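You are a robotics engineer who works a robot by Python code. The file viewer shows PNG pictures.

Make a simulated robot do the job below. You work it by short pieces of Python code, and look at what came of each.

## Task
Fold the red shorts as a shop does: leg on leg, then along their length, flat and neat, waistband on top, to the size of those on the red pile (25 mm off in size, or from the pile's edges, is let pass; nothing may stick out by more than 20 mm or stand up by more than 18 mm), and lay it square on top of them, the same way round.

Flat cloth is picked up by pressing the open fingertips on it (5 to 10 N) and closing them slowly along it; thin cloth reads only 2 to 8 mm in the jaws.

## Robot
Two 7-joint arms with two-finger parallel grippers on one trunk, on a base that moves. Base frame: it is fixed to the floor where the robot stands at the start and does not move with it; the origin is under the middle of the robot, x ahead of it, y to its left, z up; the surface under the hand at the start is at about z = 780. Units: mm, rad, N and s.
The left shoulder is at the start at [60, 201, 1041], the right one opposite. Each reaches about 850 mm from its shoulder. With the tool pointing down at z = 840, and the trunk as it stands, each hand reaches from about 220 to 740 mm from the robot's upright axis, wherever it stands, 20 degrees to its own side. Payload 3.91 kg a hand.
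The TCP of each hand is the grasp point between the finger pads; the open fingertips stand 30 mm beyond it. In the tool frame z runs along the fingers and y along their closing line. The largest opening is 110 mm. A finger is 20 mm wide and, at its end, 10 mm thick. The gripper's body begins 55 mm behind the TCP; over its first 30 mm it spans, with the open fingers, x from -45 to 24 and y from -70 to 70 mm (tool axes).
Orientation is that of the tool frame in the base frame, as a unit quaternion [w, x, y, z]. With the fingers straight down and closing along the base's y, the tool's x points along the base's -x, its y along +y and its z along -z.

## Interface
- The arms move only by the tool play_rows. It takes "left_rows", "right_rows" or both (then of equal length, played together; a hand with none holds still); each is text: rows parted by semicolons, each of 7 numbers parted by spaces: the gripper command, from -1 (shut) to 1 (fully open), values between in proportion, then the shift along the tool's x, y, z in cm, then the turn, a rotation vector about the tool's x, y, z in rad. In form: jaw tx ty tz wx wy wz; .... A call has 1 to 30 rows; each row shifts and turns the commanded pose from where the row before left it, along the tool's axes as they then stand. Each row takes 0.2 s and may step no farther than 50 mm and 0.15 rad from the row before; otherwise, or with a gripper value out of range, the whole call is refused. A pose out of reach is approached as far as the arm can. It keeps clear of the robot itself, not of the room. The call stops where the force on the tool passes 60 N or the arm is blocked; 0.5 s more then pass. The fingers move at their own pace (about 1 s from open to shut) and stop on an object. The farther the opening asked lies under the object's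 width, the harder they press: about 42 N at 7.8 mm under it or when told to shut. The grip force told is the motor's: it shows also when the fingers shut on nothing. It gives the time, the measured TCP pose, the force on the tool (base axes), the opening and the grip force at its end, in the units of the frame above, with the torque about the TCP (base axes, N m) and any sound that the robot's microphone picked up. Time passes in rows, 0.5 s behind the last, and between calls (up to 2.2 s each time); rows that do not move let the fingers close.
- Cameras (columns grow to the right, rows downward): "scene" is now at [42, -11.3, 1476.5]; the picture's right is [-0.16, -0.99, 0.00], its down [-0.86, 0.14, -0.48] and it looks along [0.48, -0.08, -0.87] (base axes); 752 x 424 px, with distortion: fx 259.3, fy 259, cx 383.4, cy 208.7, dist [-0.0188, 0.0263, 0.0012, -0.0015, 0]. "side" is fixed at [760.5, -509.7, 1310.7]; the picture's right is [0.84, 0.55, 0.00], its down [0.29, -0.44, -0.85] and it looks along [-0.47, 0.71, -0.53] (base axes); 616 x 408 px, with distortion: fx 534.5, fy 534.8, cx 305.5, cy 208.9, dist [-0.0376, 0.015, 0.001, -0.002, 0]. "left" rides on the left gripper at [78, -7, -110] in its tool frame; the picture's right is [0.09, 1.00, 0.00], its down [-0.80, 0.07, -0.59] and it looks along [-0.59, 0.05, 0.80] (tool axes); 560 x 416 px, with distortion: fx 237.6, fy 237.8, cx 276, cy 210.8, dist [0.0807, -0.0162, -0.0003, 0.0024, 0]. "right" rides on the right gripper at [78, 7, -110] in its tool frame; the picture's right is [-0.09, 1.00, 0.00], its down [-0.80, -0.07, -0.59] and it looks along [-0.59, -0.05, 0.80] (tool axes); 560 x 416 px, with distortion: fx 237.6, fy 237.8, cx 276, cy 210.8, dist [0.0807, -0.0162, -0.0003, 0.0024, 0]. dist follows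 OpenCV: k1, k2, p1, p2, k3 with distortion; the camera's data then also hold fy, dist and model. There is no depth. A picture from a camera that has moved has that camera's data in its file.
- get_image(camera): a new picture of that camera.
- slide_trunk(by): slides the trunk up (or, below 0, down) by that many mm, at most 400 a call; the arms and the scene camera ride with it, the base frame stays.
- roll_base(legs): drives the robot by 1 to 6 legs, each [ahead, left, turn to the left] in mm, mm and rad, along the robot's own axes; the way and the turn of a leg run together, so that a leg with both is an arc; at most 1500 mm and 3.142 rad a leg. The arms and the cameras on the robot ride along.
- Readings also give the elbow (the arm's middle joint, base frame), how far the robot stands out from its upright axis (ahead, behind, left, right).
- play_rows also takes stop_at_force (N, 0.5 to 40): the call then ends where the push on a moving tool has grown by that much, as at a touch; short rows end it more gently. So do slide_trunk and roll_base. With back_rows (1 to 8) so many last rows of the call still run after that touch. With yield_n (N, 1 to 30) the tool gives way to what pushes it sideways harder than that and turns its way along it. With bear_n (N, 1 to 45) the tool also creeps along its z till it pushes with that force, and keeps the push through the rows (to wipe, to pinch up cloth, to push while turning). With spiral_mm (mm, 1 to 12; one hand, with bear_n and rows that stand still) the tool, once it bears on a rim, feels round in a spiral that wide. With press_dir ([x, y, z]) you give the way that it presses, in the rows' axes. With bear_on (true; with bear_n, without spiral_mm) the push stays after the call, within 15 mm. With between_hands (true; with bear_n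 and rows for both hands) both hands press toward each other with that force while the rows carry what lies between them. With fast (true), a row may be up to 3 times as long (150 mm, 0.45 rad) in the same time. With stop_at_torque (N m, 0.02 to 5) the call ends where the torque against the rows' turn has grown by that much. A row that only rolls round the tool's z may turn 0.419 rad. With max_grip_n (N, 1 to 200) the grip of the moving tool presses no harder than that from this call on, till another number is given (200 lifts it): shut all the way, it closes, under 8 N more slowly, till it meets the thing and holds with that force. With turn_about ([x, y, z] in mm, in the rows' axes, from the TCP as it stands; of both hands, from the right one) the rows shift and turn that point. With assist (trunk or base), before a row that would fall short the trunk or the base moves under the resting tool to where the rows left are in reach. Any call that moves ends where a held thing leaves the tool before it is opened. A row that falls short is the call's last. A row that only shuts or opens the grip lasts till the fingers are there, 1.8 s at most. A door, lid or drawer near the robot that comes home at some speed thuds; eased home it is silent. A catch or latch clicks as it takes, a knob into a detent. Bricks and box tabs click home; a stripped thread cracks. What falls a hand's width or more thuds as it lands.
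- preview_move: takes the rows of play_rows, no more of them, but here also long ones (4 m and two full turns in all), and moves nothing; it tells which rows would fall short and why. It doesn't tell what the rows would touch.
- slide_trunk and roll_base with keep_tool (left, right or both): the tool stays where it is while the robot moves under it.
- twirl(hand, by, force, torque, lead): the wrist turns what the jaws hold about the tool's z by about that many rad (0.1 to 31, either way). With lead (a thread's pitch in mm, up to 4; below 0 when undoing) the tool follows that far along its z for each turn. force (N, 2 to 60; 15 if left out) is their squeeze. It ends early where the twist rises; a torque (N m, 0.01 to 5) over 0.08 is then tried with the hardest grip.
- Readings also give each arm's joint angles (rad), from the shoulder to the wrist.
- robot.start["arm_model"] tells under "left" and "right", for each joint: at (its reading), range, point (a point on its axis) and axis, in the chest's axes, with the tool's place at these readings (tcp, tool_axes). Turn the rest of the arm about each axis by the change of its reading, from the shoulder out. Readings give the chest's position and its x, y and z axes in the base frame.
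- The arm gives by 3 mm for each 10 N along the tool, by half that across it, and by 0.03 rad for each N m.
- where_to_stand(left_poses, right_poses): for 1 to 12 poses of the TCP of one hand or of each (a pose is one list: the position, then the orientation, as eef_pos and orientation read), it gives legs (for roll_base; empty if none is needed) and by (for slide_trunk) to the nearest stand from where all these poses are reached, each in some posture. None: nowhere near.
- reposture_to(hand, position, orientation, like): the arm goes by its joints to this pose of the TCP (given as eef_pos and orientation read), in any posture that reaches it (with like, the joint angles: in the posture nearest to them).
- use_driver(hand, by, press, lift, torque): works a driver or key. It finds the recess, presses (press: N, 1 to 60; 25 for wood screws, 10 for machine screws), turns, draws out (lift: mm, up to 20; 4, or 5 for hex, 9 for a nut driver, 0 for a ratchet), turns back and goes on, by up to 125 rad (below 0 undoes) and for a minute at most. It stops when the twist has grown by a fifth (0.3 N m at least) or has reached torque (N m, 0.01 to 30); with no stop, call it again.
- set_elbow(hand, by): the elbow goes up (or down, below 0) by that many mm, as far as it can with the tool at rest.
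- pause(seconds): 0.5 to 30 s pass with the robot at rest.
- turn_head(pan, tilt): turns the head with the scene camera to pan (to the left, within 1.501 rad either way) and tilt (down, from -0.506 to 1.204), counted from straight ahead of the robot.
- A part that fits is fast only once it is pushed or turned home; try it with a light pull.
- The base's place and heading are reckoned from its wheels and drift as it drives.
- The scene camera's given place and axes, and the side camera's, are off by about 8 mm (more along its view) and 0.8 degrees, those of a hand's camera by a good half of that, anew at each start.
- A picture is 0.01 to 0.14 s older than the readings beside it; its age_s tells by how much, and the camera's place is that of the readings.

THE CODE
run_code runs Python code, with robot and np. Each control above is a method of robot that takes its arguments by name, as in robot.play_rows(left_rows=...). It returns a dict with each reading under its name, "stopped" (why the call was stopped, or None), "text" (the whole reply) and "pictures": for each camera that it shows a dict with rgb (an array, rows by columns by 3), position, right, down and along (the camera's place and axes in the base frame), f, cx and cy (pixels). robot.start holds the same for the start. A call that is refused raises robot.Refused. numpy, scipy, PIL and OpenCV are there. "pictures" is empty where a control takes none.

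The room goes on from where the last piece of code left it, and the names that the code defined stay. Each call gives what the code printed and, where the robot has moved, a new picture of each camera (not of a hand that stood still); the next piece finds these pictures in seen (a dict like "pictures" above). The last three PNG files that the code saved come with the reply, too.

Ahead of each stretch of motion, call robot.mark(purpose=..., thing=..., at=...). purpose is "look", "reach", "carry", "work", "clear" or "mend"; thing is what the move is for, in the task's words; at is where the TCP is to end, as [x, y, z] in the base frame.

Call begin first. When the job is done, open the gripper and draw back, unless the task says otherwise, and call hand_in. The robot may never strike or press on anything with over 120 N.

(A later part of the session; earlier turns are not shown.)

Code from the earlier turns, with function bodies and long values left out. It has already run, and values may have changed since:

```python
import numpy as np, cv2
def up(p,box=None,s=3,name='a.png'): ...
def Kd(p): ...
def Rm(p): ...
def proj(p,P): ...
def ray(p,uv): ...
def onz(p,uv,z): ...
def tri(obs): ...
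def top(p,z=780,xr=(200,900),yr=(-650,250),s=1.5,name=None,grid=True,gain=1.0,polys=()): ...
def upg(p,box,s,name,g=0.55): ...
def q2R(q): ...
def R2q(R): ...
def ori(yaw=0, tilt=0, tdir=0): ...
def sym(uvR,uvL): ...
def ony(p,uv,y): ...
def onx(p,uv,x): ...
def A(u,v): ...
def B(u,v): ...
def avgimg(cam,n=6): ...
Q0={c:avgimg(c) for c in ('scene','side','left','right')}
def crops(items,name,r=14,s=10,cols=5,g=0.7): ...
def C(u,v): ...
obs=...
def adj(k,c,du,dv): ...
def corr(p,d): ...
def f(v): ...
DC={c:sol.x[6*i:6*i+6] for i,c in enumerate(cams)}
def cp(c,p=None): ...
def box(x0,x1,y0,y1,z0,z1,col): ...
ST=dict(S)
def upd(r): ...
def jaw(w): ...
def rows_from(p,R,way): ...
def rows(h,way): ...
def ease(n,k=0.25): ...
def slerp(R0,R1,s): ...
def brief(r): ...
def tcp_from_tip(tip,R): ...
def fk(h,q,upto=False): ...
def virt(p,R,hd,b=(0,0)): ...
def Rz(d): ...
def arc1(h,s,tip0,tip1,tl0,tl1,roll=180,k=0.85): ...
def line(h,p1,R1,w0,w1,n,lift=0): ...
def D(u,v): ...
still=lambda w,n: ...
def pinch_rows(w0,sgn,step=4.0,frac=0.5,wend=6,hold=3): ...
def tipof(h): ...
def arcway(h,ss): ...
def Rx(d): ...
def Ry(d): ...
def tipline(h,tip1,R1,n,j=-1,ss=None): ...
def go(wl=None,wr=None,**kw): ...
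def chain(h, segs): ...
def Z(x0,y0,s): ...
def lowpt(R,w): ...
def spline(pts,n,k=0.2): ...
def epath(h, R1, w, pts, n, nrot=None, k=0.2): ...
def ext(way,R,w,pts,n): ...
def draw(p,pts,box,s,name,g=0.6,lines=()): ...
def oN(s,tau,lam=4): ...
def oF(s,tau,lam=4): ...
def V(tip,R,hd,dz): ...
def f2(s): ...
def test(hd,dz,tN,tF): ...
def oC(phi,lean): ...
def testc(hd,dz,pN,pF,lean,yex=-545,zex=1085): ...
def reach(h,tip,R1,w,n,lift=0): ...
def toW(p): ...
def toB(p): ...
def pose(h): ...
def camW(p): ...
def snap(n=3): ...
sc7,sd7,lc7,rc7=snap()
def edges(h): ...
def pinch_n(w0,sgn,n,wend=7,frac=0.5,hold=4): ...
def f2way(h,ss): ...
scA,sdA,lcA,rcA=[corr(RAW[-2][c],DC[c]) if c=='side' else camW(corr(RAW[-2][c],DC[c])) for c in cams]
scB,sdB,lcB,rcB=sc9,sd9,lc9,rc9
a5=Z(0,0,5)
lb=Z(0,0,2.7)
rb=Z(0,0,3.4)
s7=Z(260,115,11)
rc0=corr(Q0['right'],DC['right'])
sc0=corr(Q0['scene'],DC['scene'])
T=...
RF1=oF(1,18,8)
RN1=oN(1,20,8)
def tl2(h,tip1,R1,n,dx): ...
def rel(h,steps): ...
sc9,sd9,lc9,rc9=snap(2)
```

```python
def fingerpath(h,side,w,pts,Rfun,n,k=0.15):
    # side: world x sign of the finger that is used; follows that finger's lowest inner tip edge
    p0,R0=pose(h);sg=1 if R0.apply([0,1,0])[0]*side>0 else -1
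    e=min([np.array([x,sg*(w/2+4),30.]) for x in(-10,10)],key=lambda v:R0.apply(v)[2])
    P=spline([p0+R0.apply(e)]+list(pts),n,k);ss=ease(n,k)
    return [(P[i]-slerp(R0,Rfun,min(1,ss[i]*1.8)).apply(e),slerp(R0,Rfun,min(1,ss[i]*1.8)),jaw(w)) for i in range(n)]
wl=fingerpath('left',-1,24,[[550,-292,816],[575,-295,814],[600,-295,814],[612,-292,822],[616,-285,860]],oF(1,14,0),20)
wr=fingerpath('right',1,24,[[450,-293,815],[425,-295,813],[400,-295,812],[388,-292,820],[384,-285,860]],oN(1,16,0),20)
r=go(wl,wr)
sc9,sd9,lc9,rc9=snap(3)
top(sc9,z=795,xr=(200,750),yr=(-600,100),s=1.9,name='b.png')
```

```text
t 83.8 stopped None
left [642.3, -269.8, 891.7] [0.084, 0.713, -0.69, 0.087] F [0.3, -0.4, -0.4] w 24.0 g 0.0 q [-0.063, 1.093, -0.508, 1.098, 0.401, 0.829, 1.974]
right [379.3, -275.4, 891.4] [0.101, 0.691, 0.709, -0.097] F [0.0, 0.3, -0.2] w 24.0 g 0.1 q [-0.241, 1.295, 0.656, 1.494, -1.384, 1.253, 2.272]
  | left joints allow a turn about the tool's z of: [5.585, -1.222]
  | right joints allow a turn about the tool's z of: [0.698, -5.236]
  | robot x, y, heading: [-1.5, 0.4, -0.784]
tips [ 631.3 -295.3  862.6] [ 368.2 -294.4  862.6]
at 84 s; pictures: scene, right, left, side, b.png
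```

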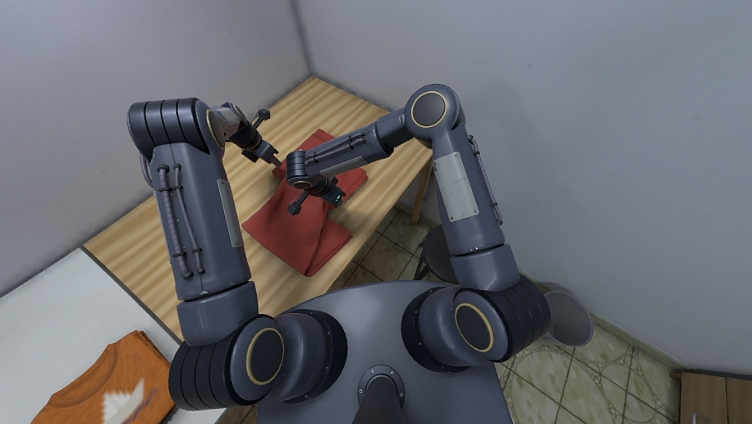

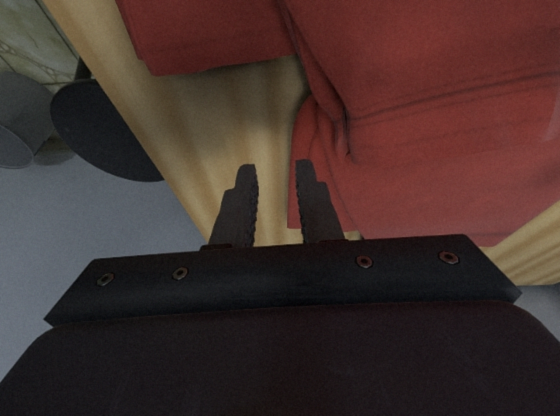

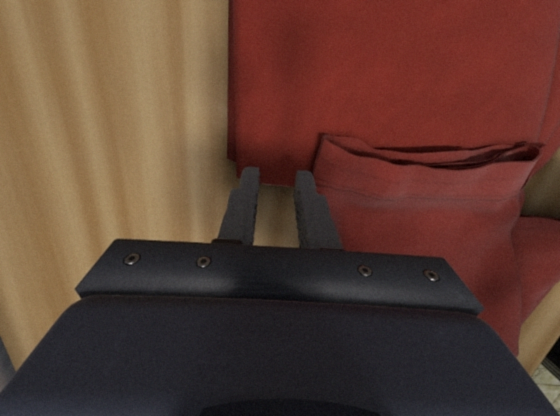

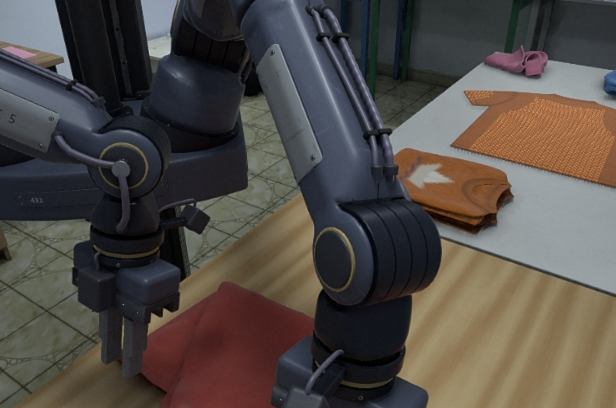

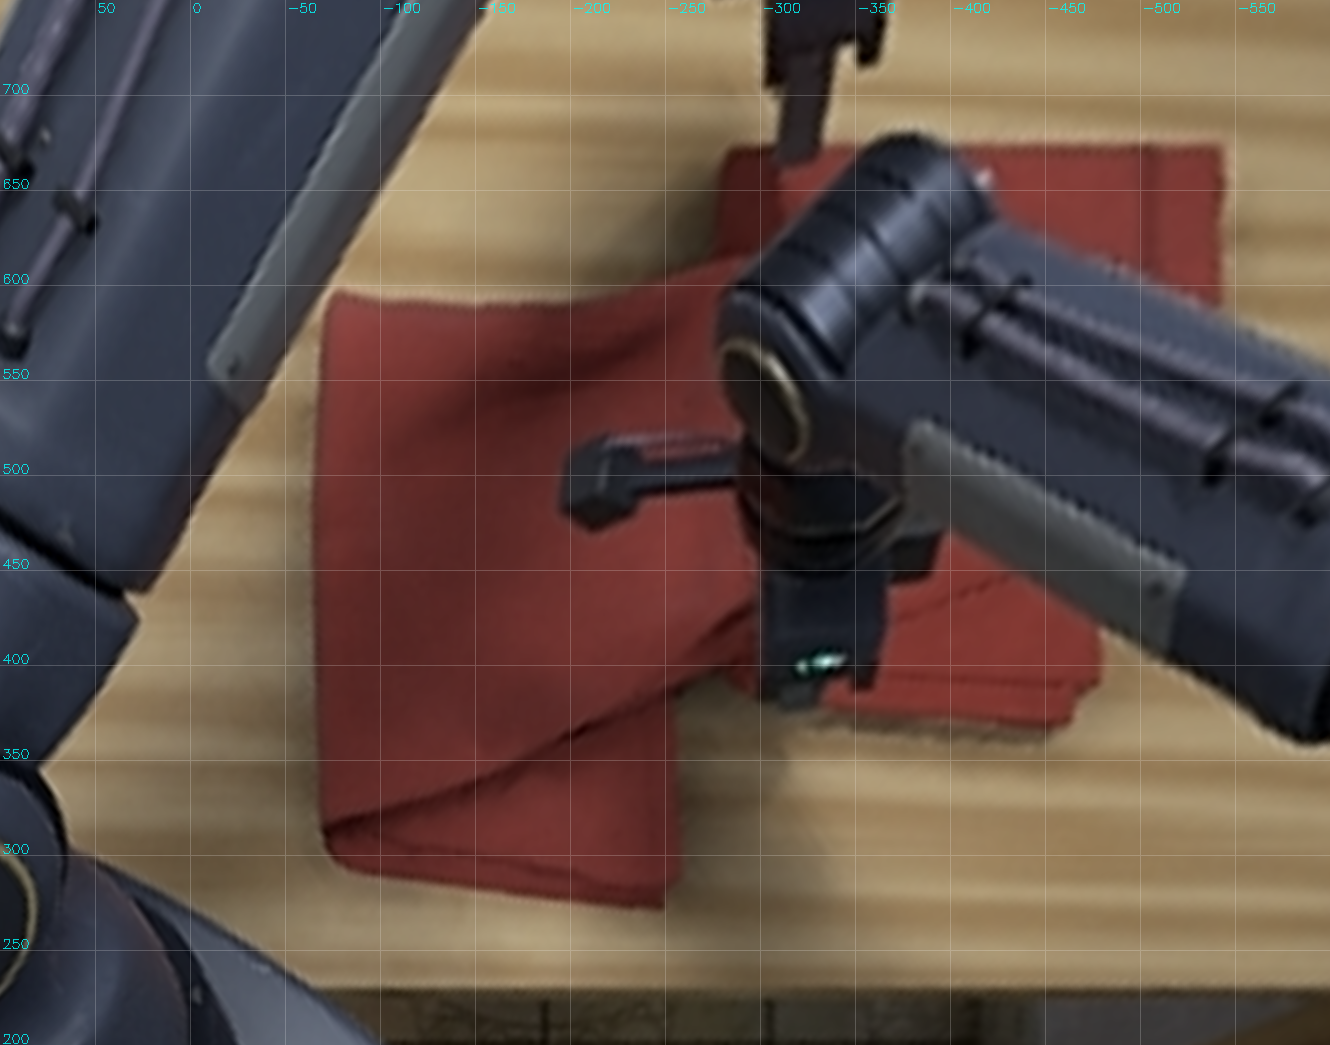

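```python
upg(lc9,(280,100,560,260),5,'a.png',0.55);upg(rc9,(250,0,560,240),4.4,'b.png',0.5);top(lc9,z=818,xr=(350,700),yr=(-480,-200),s=3.2,name='c.png',gain=1.5)
```

```text
at 84 s; pictures: a.png, b.png, c.png
```

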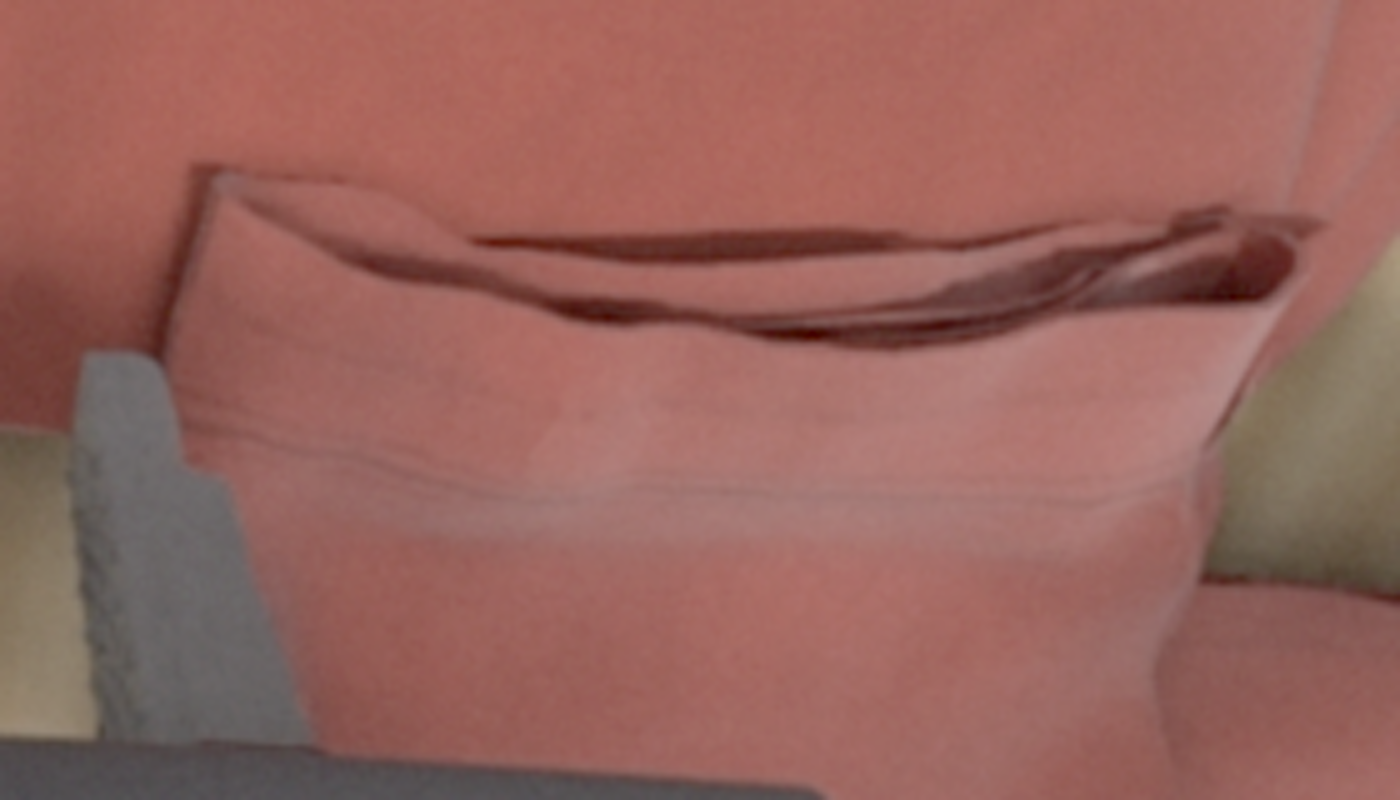

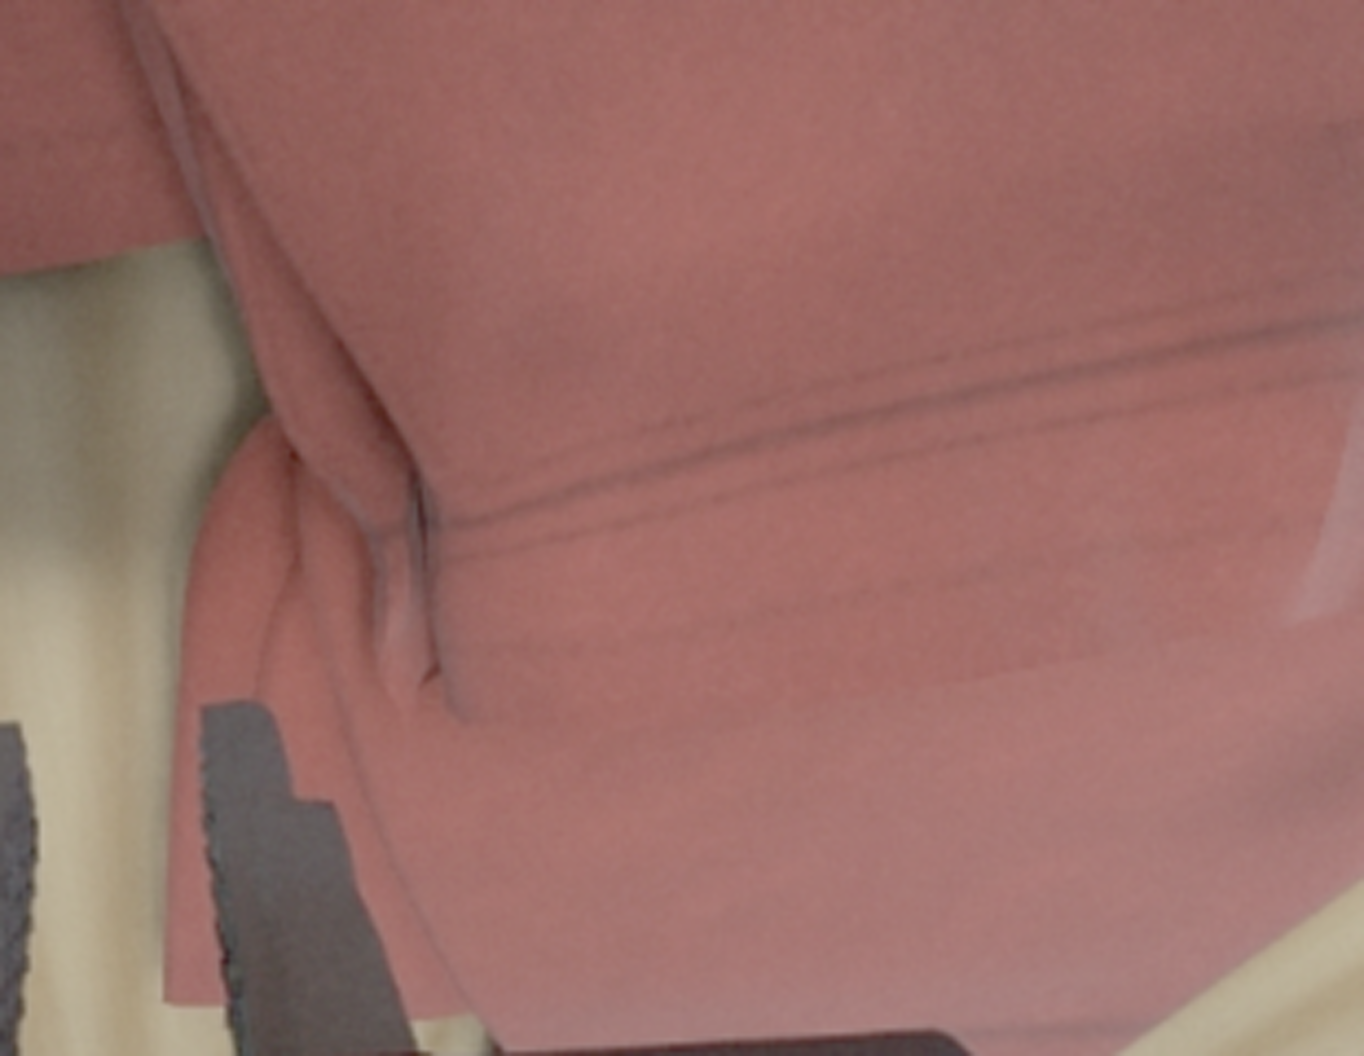

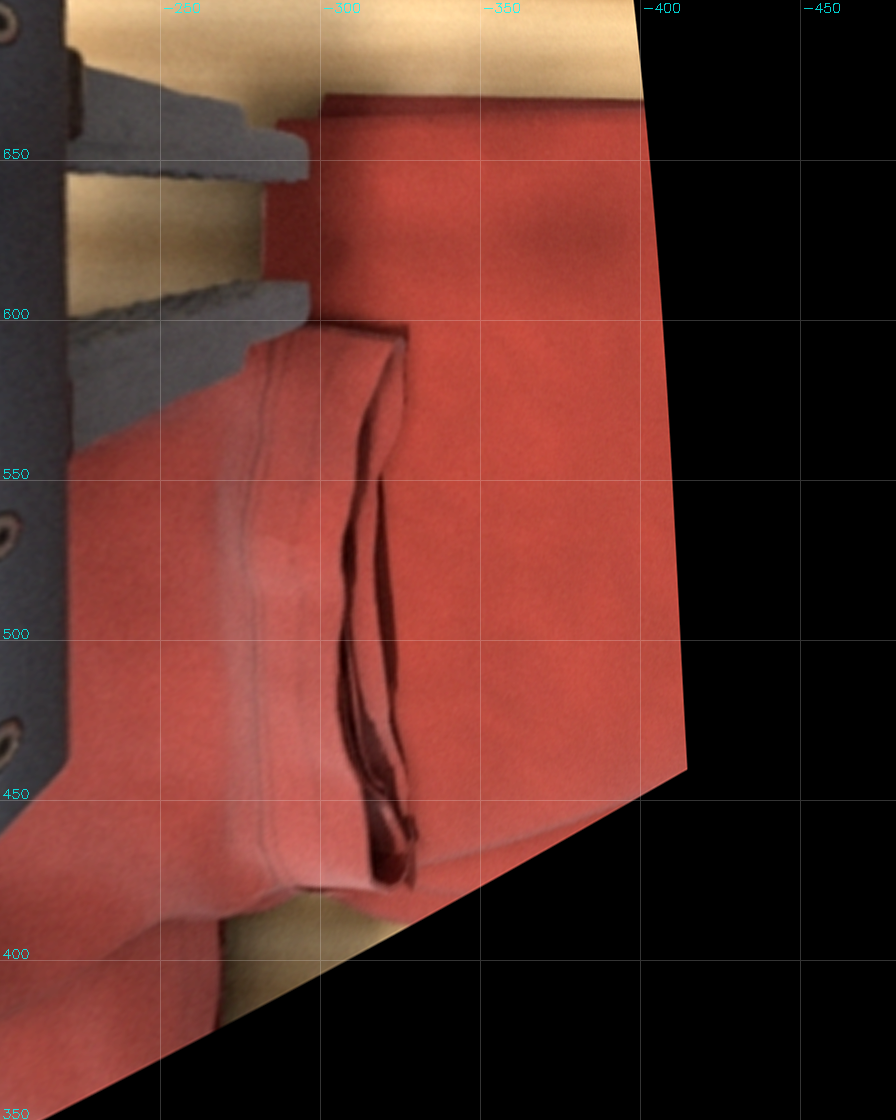

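```python
CN=oC(0,8);CF=oC(12,8)
robot.mark(purpose='reach',thing='folded red shorts',at=toB(tcp_from_tip([348,-81,786],CN)))
r=go(reach('left',[556,-81,858],CF,54,15,15),reach('right',[348,-81,858],CN,54,15,15))
sc9,sd9,lc9,rc9=snap(3)
gl=[([[x,y,780],[x,y,820]],(0,255,255)) for x in(310,590) for y in(-65,)]+[([[300,-65,z],[600,-65,z]],(255,255,0)) for z in(780,800,820)]+[([[590,-65,z],[590,-300,z]],(0,255,0)) for z in(780,800,820)]
draw(sd9,[],(90,230,430,408),4,'a.png',lines=gl);top(rc9,z=795,xr=(240,620),yr=(-300,20),s=3,name='b.png',gain=1.6);top(lc9,z=795,xr=(380,700),yr=(-330,20),s=3,name='c.png',gain=1.5)
```

```text
t 87.2 stopped None
left [556.2, -60.0, 885.4] [0.105, -0.02, 0.992, -0.07] F [0.2, -0.2, -0.1] w 54.0 g 0.0 q [0.105, 0.634, -0.387, 1.995, -0.274, 0.164, 0.668]
right [352.1, -67.4, 888.2] [0.003, -0.016, 0.998, -0.066] F [0.0, -0.1, -0.3] w 54.0 g 0.0 q [-0.496, 1.485, 0.862, 1.518, -1.363, 1.319, 1.063]
  | left joints allow a turn about the tool's z of: [4.538, -3.665]
  | right joints allow a turn about the tool's z of: [3.142, -4.014]
  | robot x, y, heading: [-1.5, 0.4, -0.784]
tips [557.5 -80.1 856.4] [347.1 -81.4 858.5]
at 87 s; pictures: scene, right, left, side, a.png, b.png, c.png
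```

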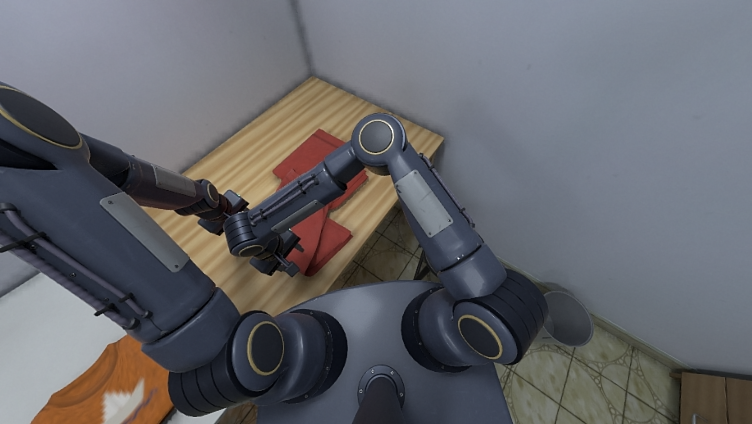

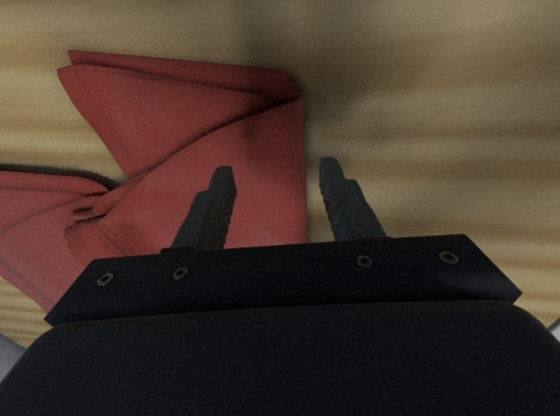

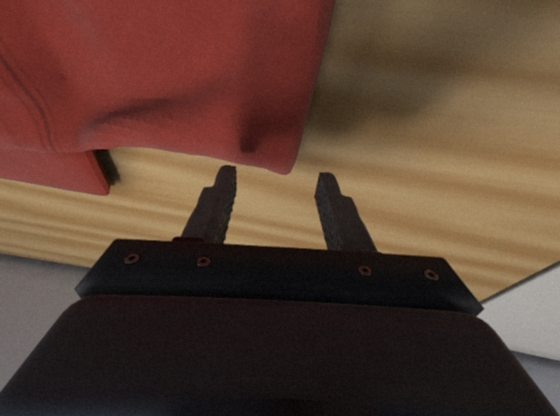

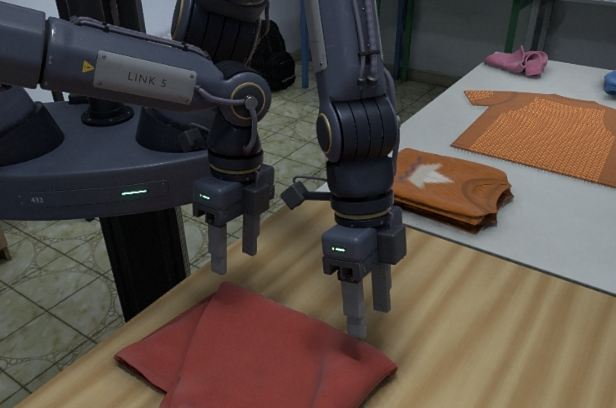

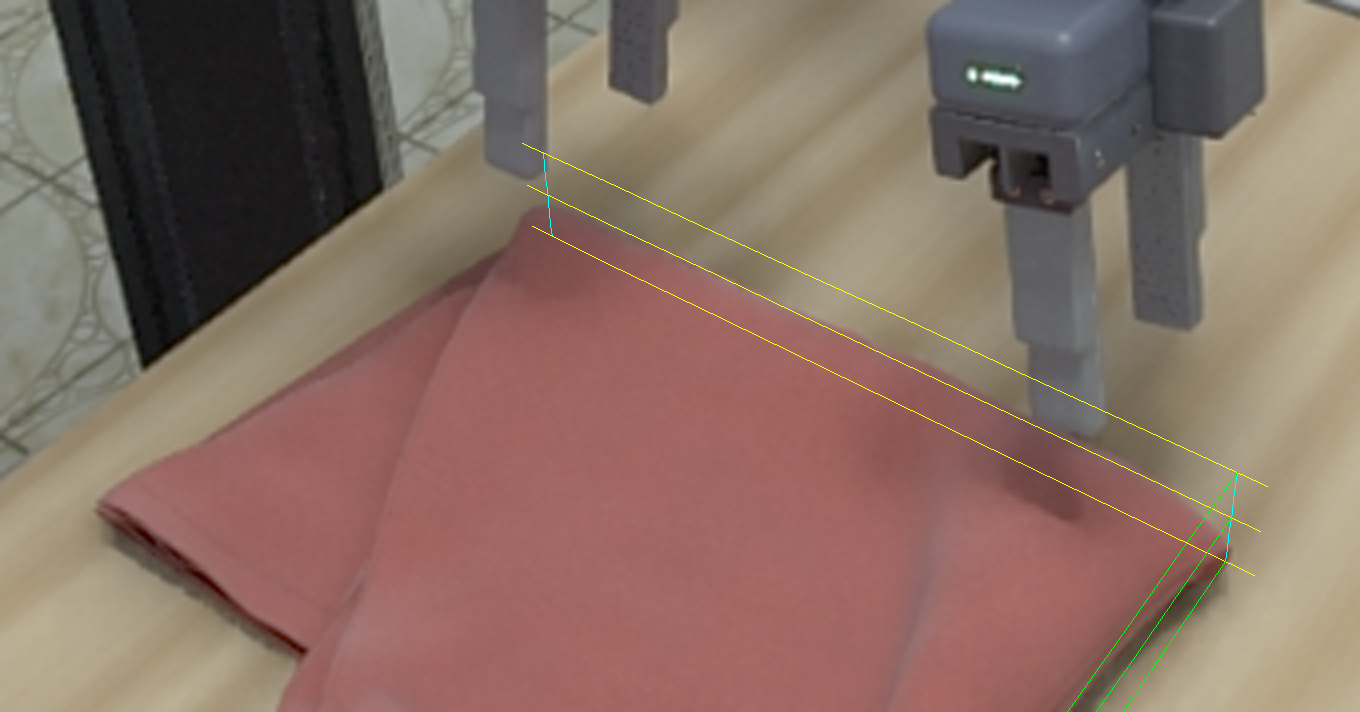

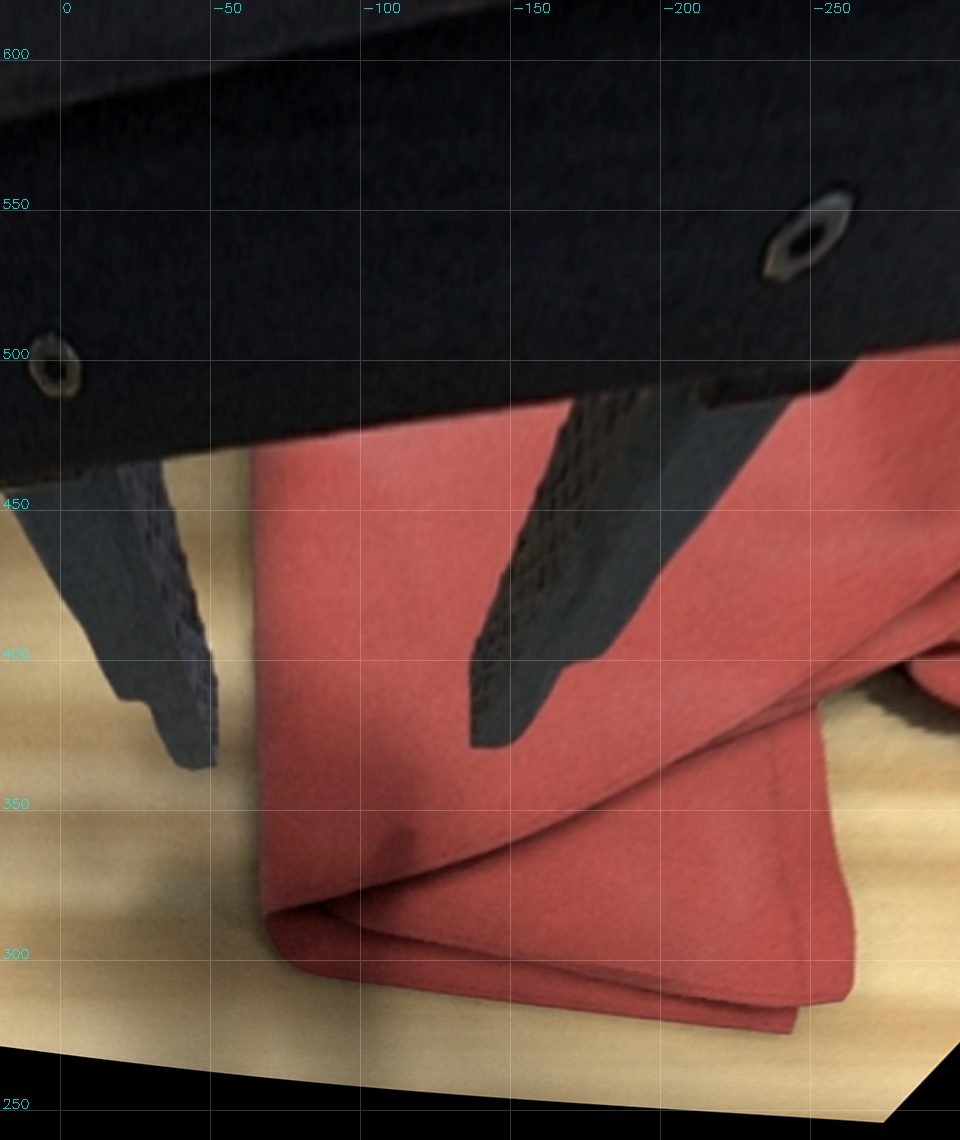

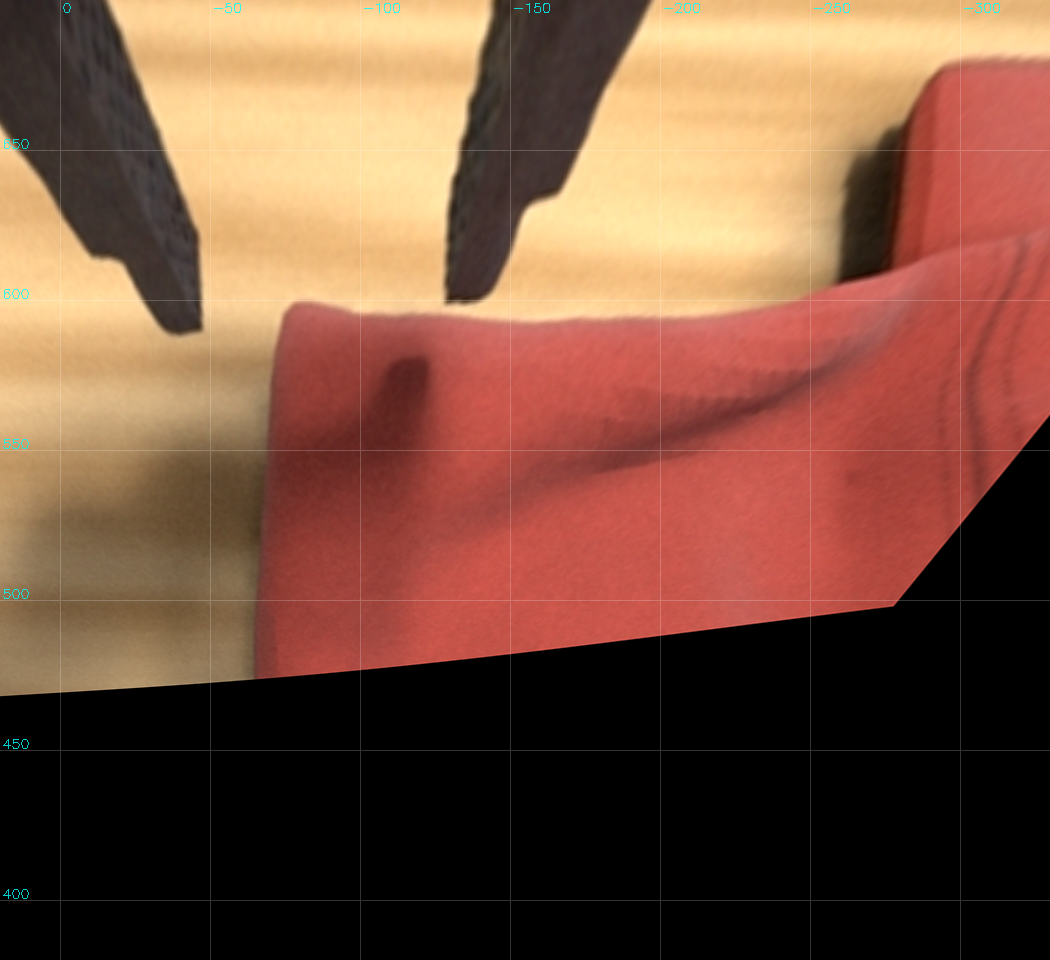

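```python
print(ST['t'],tipof('left').round(1),tipof('right').round(1))
robot.mark(purpose='reach',thing='folded red shorts',at=toB(tcp_from_tip([361,-84,786],CN)))
r=go(reach('left',[555,-86,796],CF,54,7),reach('right',[361,-83,795],CN,54,7))
if r is not None and r['stopped'] is None:
    r=upd(robot.play_rows(left_rows=still(54,6),right_rows=still(54,6),bear_n=7));brief(r)
    print(edges('left'),edges('right'))
    sc9,sd9,lc9,rc9=snap(2)
    upg(lc9,(120,40,440,260),4,'a.png',0.55);upg(rc9,(120,40,440,260),4,'b.png',0.55);upg(sd9,(150,230,430,408),5,'c.png',0.6)
```

```text
87.2 [557.5 -80.1 856.4] [347.1 -81.4 858.5]
t 89.1 stopped None
left [553.4, -66.0, 824.9] [0.106, -0.02, 0.992, -0.067] F [0.0, -0.5, -0.8] w 54.0 g 0.0 q [0.136, 0.822, -0.389, 1.957, -0.25, 0.014, 0.682]
right [366.5, -68.1, 825.0] [0.0, -0.015, 0.997, -0.073] F [0.1, 0.2, -0.1] w 54.0 g 0.2 q [-0.51, 1.616, 0.787, 1.41, -1.435, 1.251, 1.04]
  | left joints allow a turn about the tool's z of: [4.887, -5.411]
  | right joints allow a turn about the tool's z of: [1.92, -4.014]
  | robot x, y, heading: [-1.5, 0.4, -0.784]
tips [554.5 -85.9 795.8] [361.3 -82.9 795.3]
t 90.5 stopped None
left [555.4, -67.8, 816.0] [0.106, -0.021, 0.992, -0.067] F [-2.1, 0.7, 6.4] w 54.0 g 0.2 q [0.15, 0.853, -0.382, 1.934, -0.248, 0.005, 0.681]
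right [366.5, -69.9, 814.8] [0.001, -0.015, 0.997, -0.072] F [0.2, -0.8, 6.9] w 53.7 g 0.2 q [-0.506, 1.634, 0.77, 1.401, -1.445, 1.232, 1.04]
  | left joints allow a turn about the tool's z of: [6.283, -5.411]
  | right joints allow a turn about the tool's z of: [1.92, -4.014]
  | robot x, y, heading: [-1.5, 0.5, -0.784]
[[546.8, -53.3, 780.1], [546.7, -114.7, 788.6]] [[371.3, -50.1, 780.1], [371.4, -111.2, 789.0]]
at 91 s; pictures: scene, right, left, side, a.png, b.png, c.png
```

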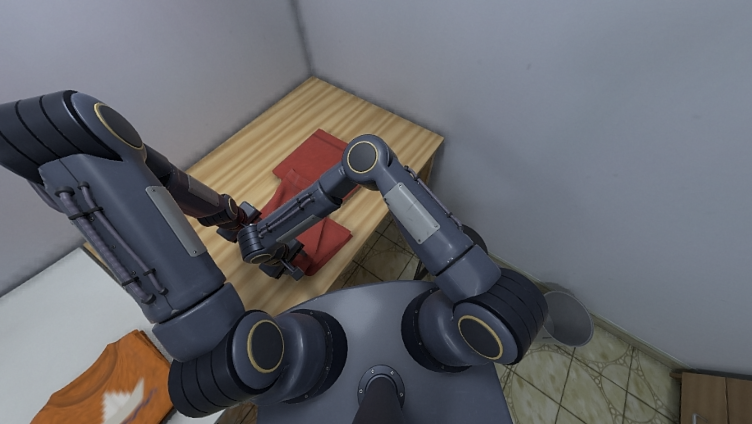

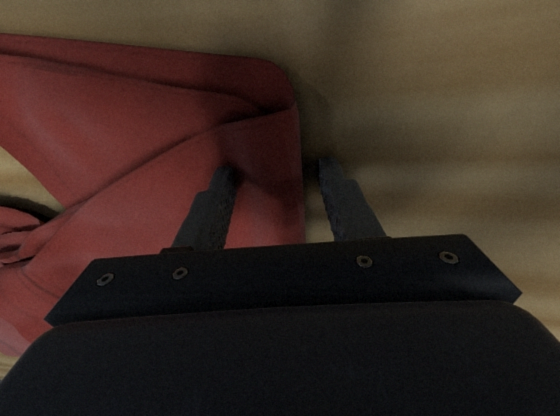

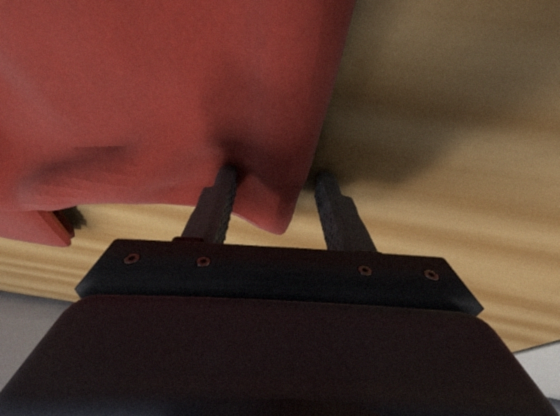

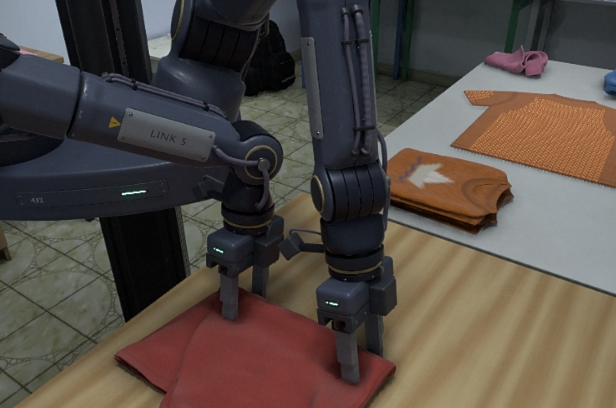

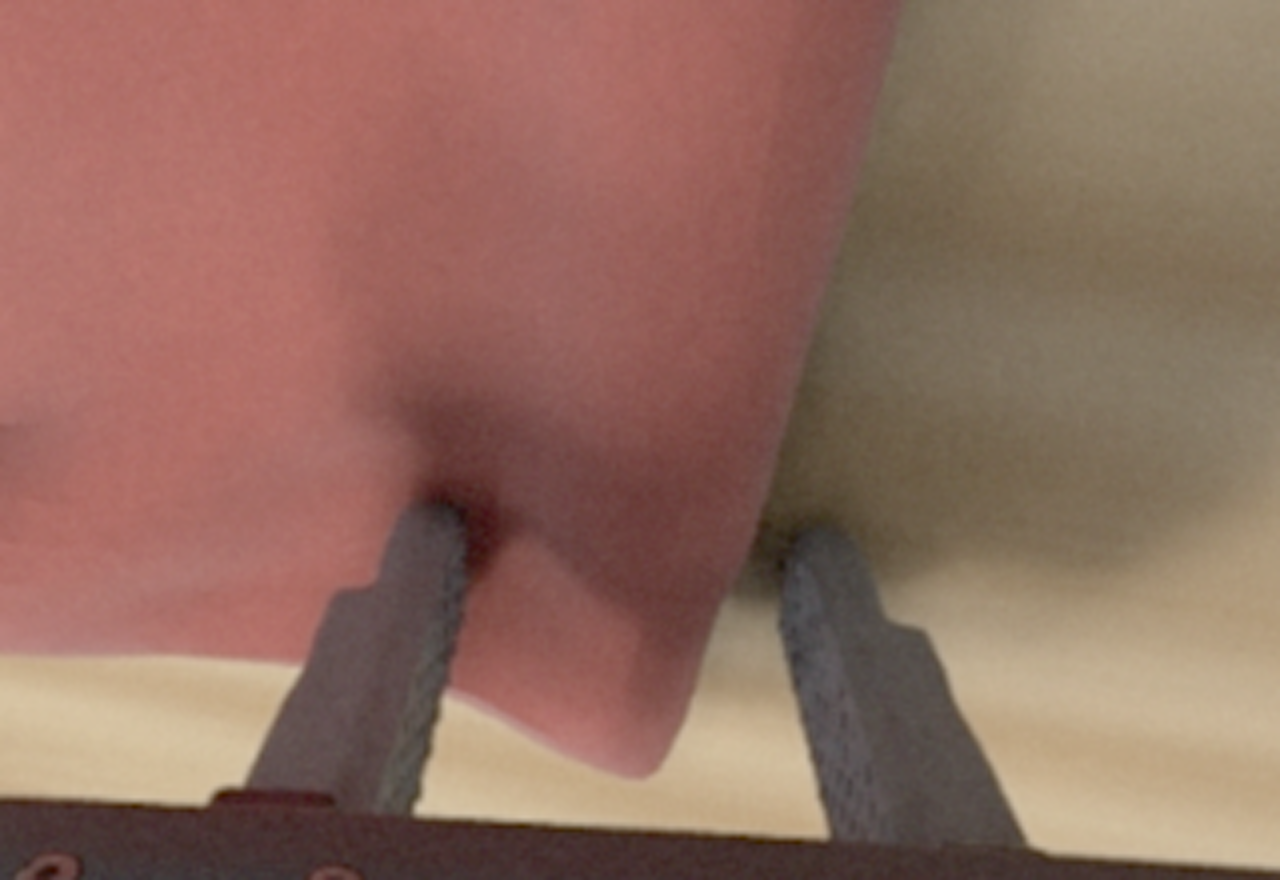

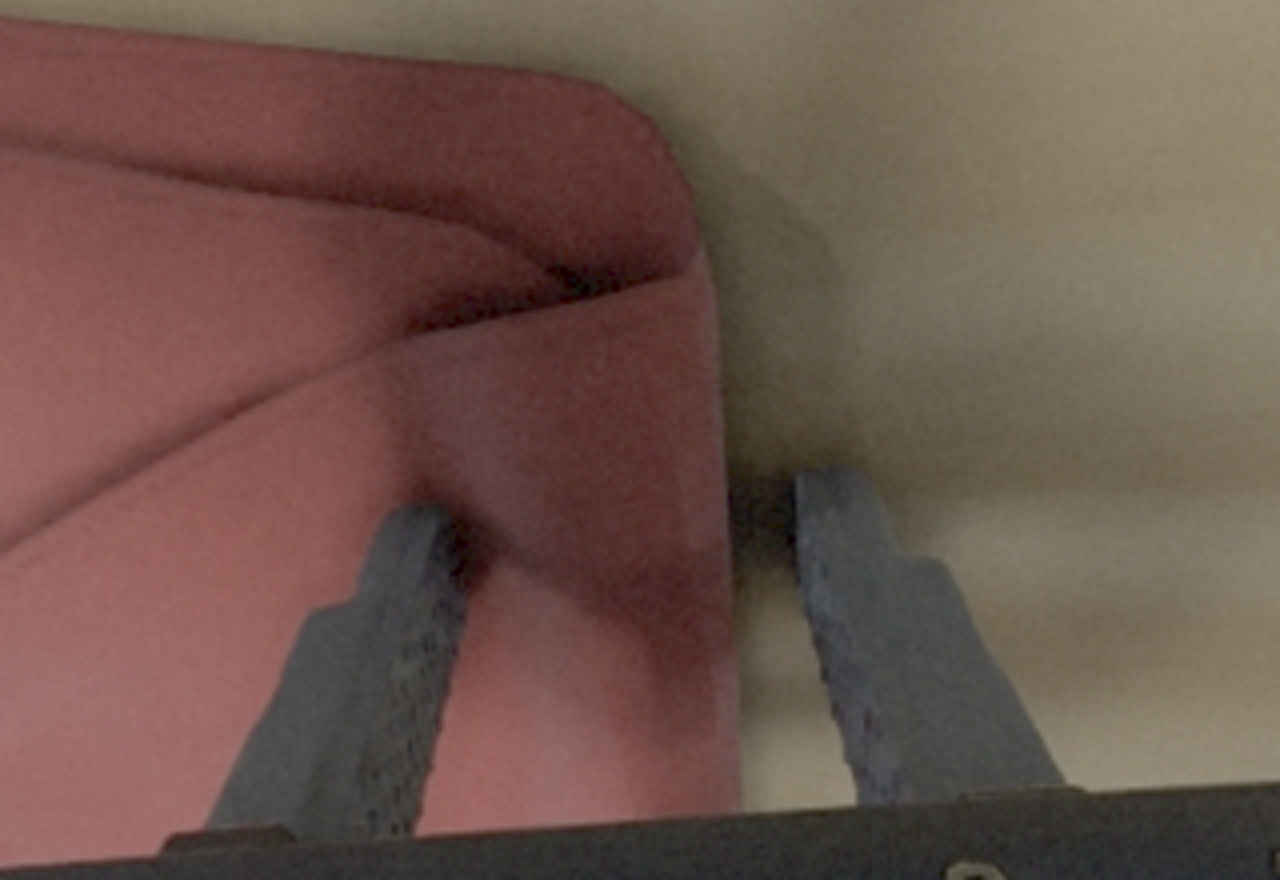

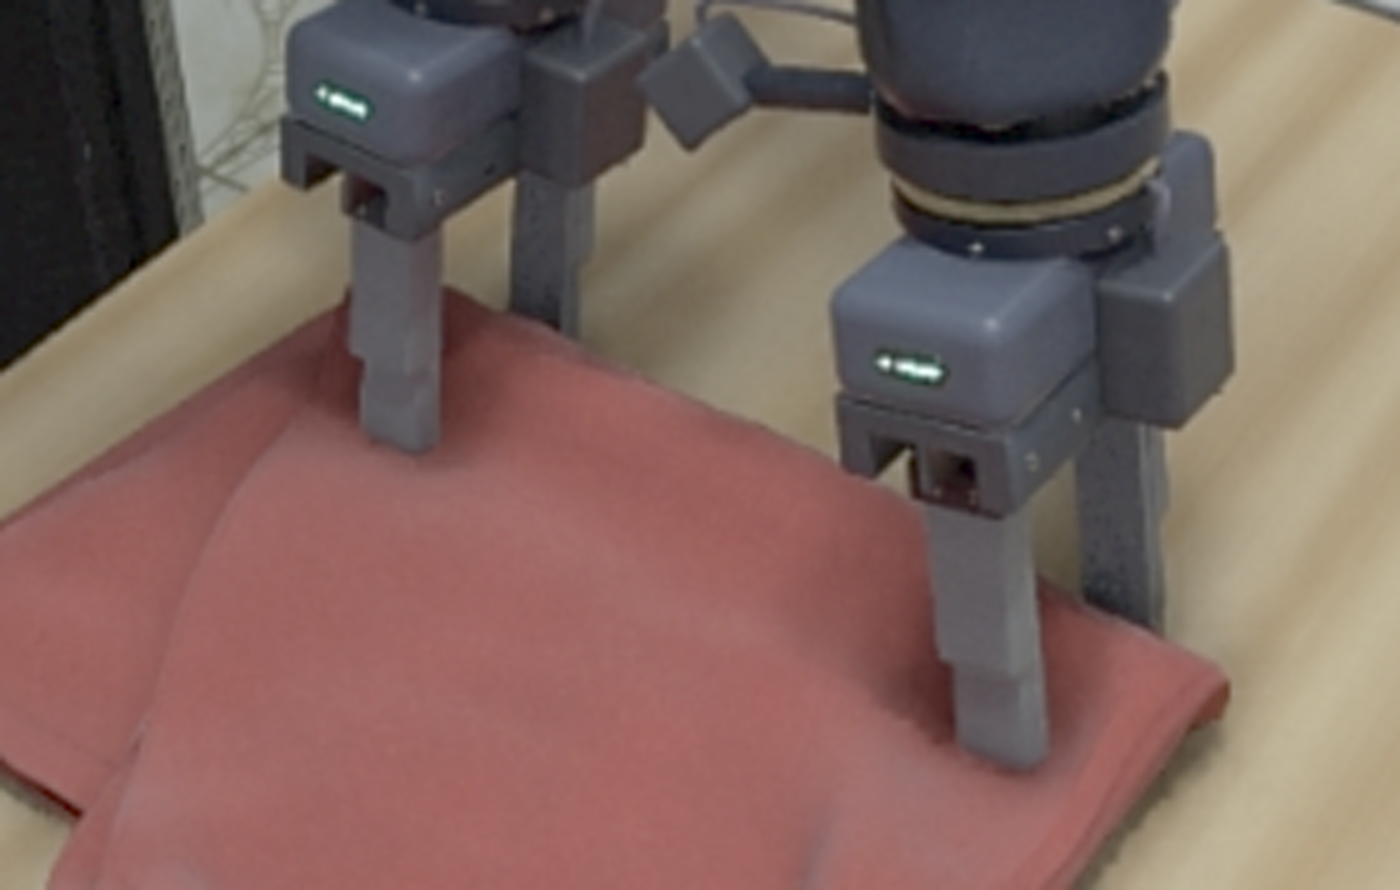

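```python
r=upd(robot.play_rows(left_rows=pinch_n(54,-1,10,wend=11),right_rows=pinch_n(54,-1,10,wend=11),bear_n=7));brief(r)
print(tipof('left'),tipof('right'))
sc9,sd9,lc9,rc9=snap(2)
upg(lc9,(120,40,440,260),4,'a.png',0.55);upg(rc9,(120,40,440,260),4,'b.png',0.55);upg(sd9,(100,230,430,408),4.3,'c.png',0.6)
```

```text
t 93.7 stopped None
left [555.9, -89.1, 819.9] [0.106, -0.023, 0.992, -0.068] F [-2.3, 0.6, 7.5] w 8.4 g 36.5 q [0.087, 0.869, -0.396, 1.906, -0.216, 0.035, 0.71]
right [368.3, -90.7, 818.5] [0.003, -0.013, 0.997, -0.073] F [2.8, 2.4, 6.9] w 10.5 g 39.5 q [-0.466, 1.6, 0.754, 1.428, -1.443, 1.218, 1.018]
  | left joints allow a turn about the tool's z of: [4.887, -3.84]
  | right joints allow a turn about the tool's z of: [3.142, -4.014]
  | robot x, y, heading: [-1.5, 0.4, -0.784]
[ 556.39033937 -109.06521245  790.85116912] [ 362.64760729 -105.55245679  788.82043509]
at 94 s; pictures: scene, right, left, side, a.png, b.png, c.png
```

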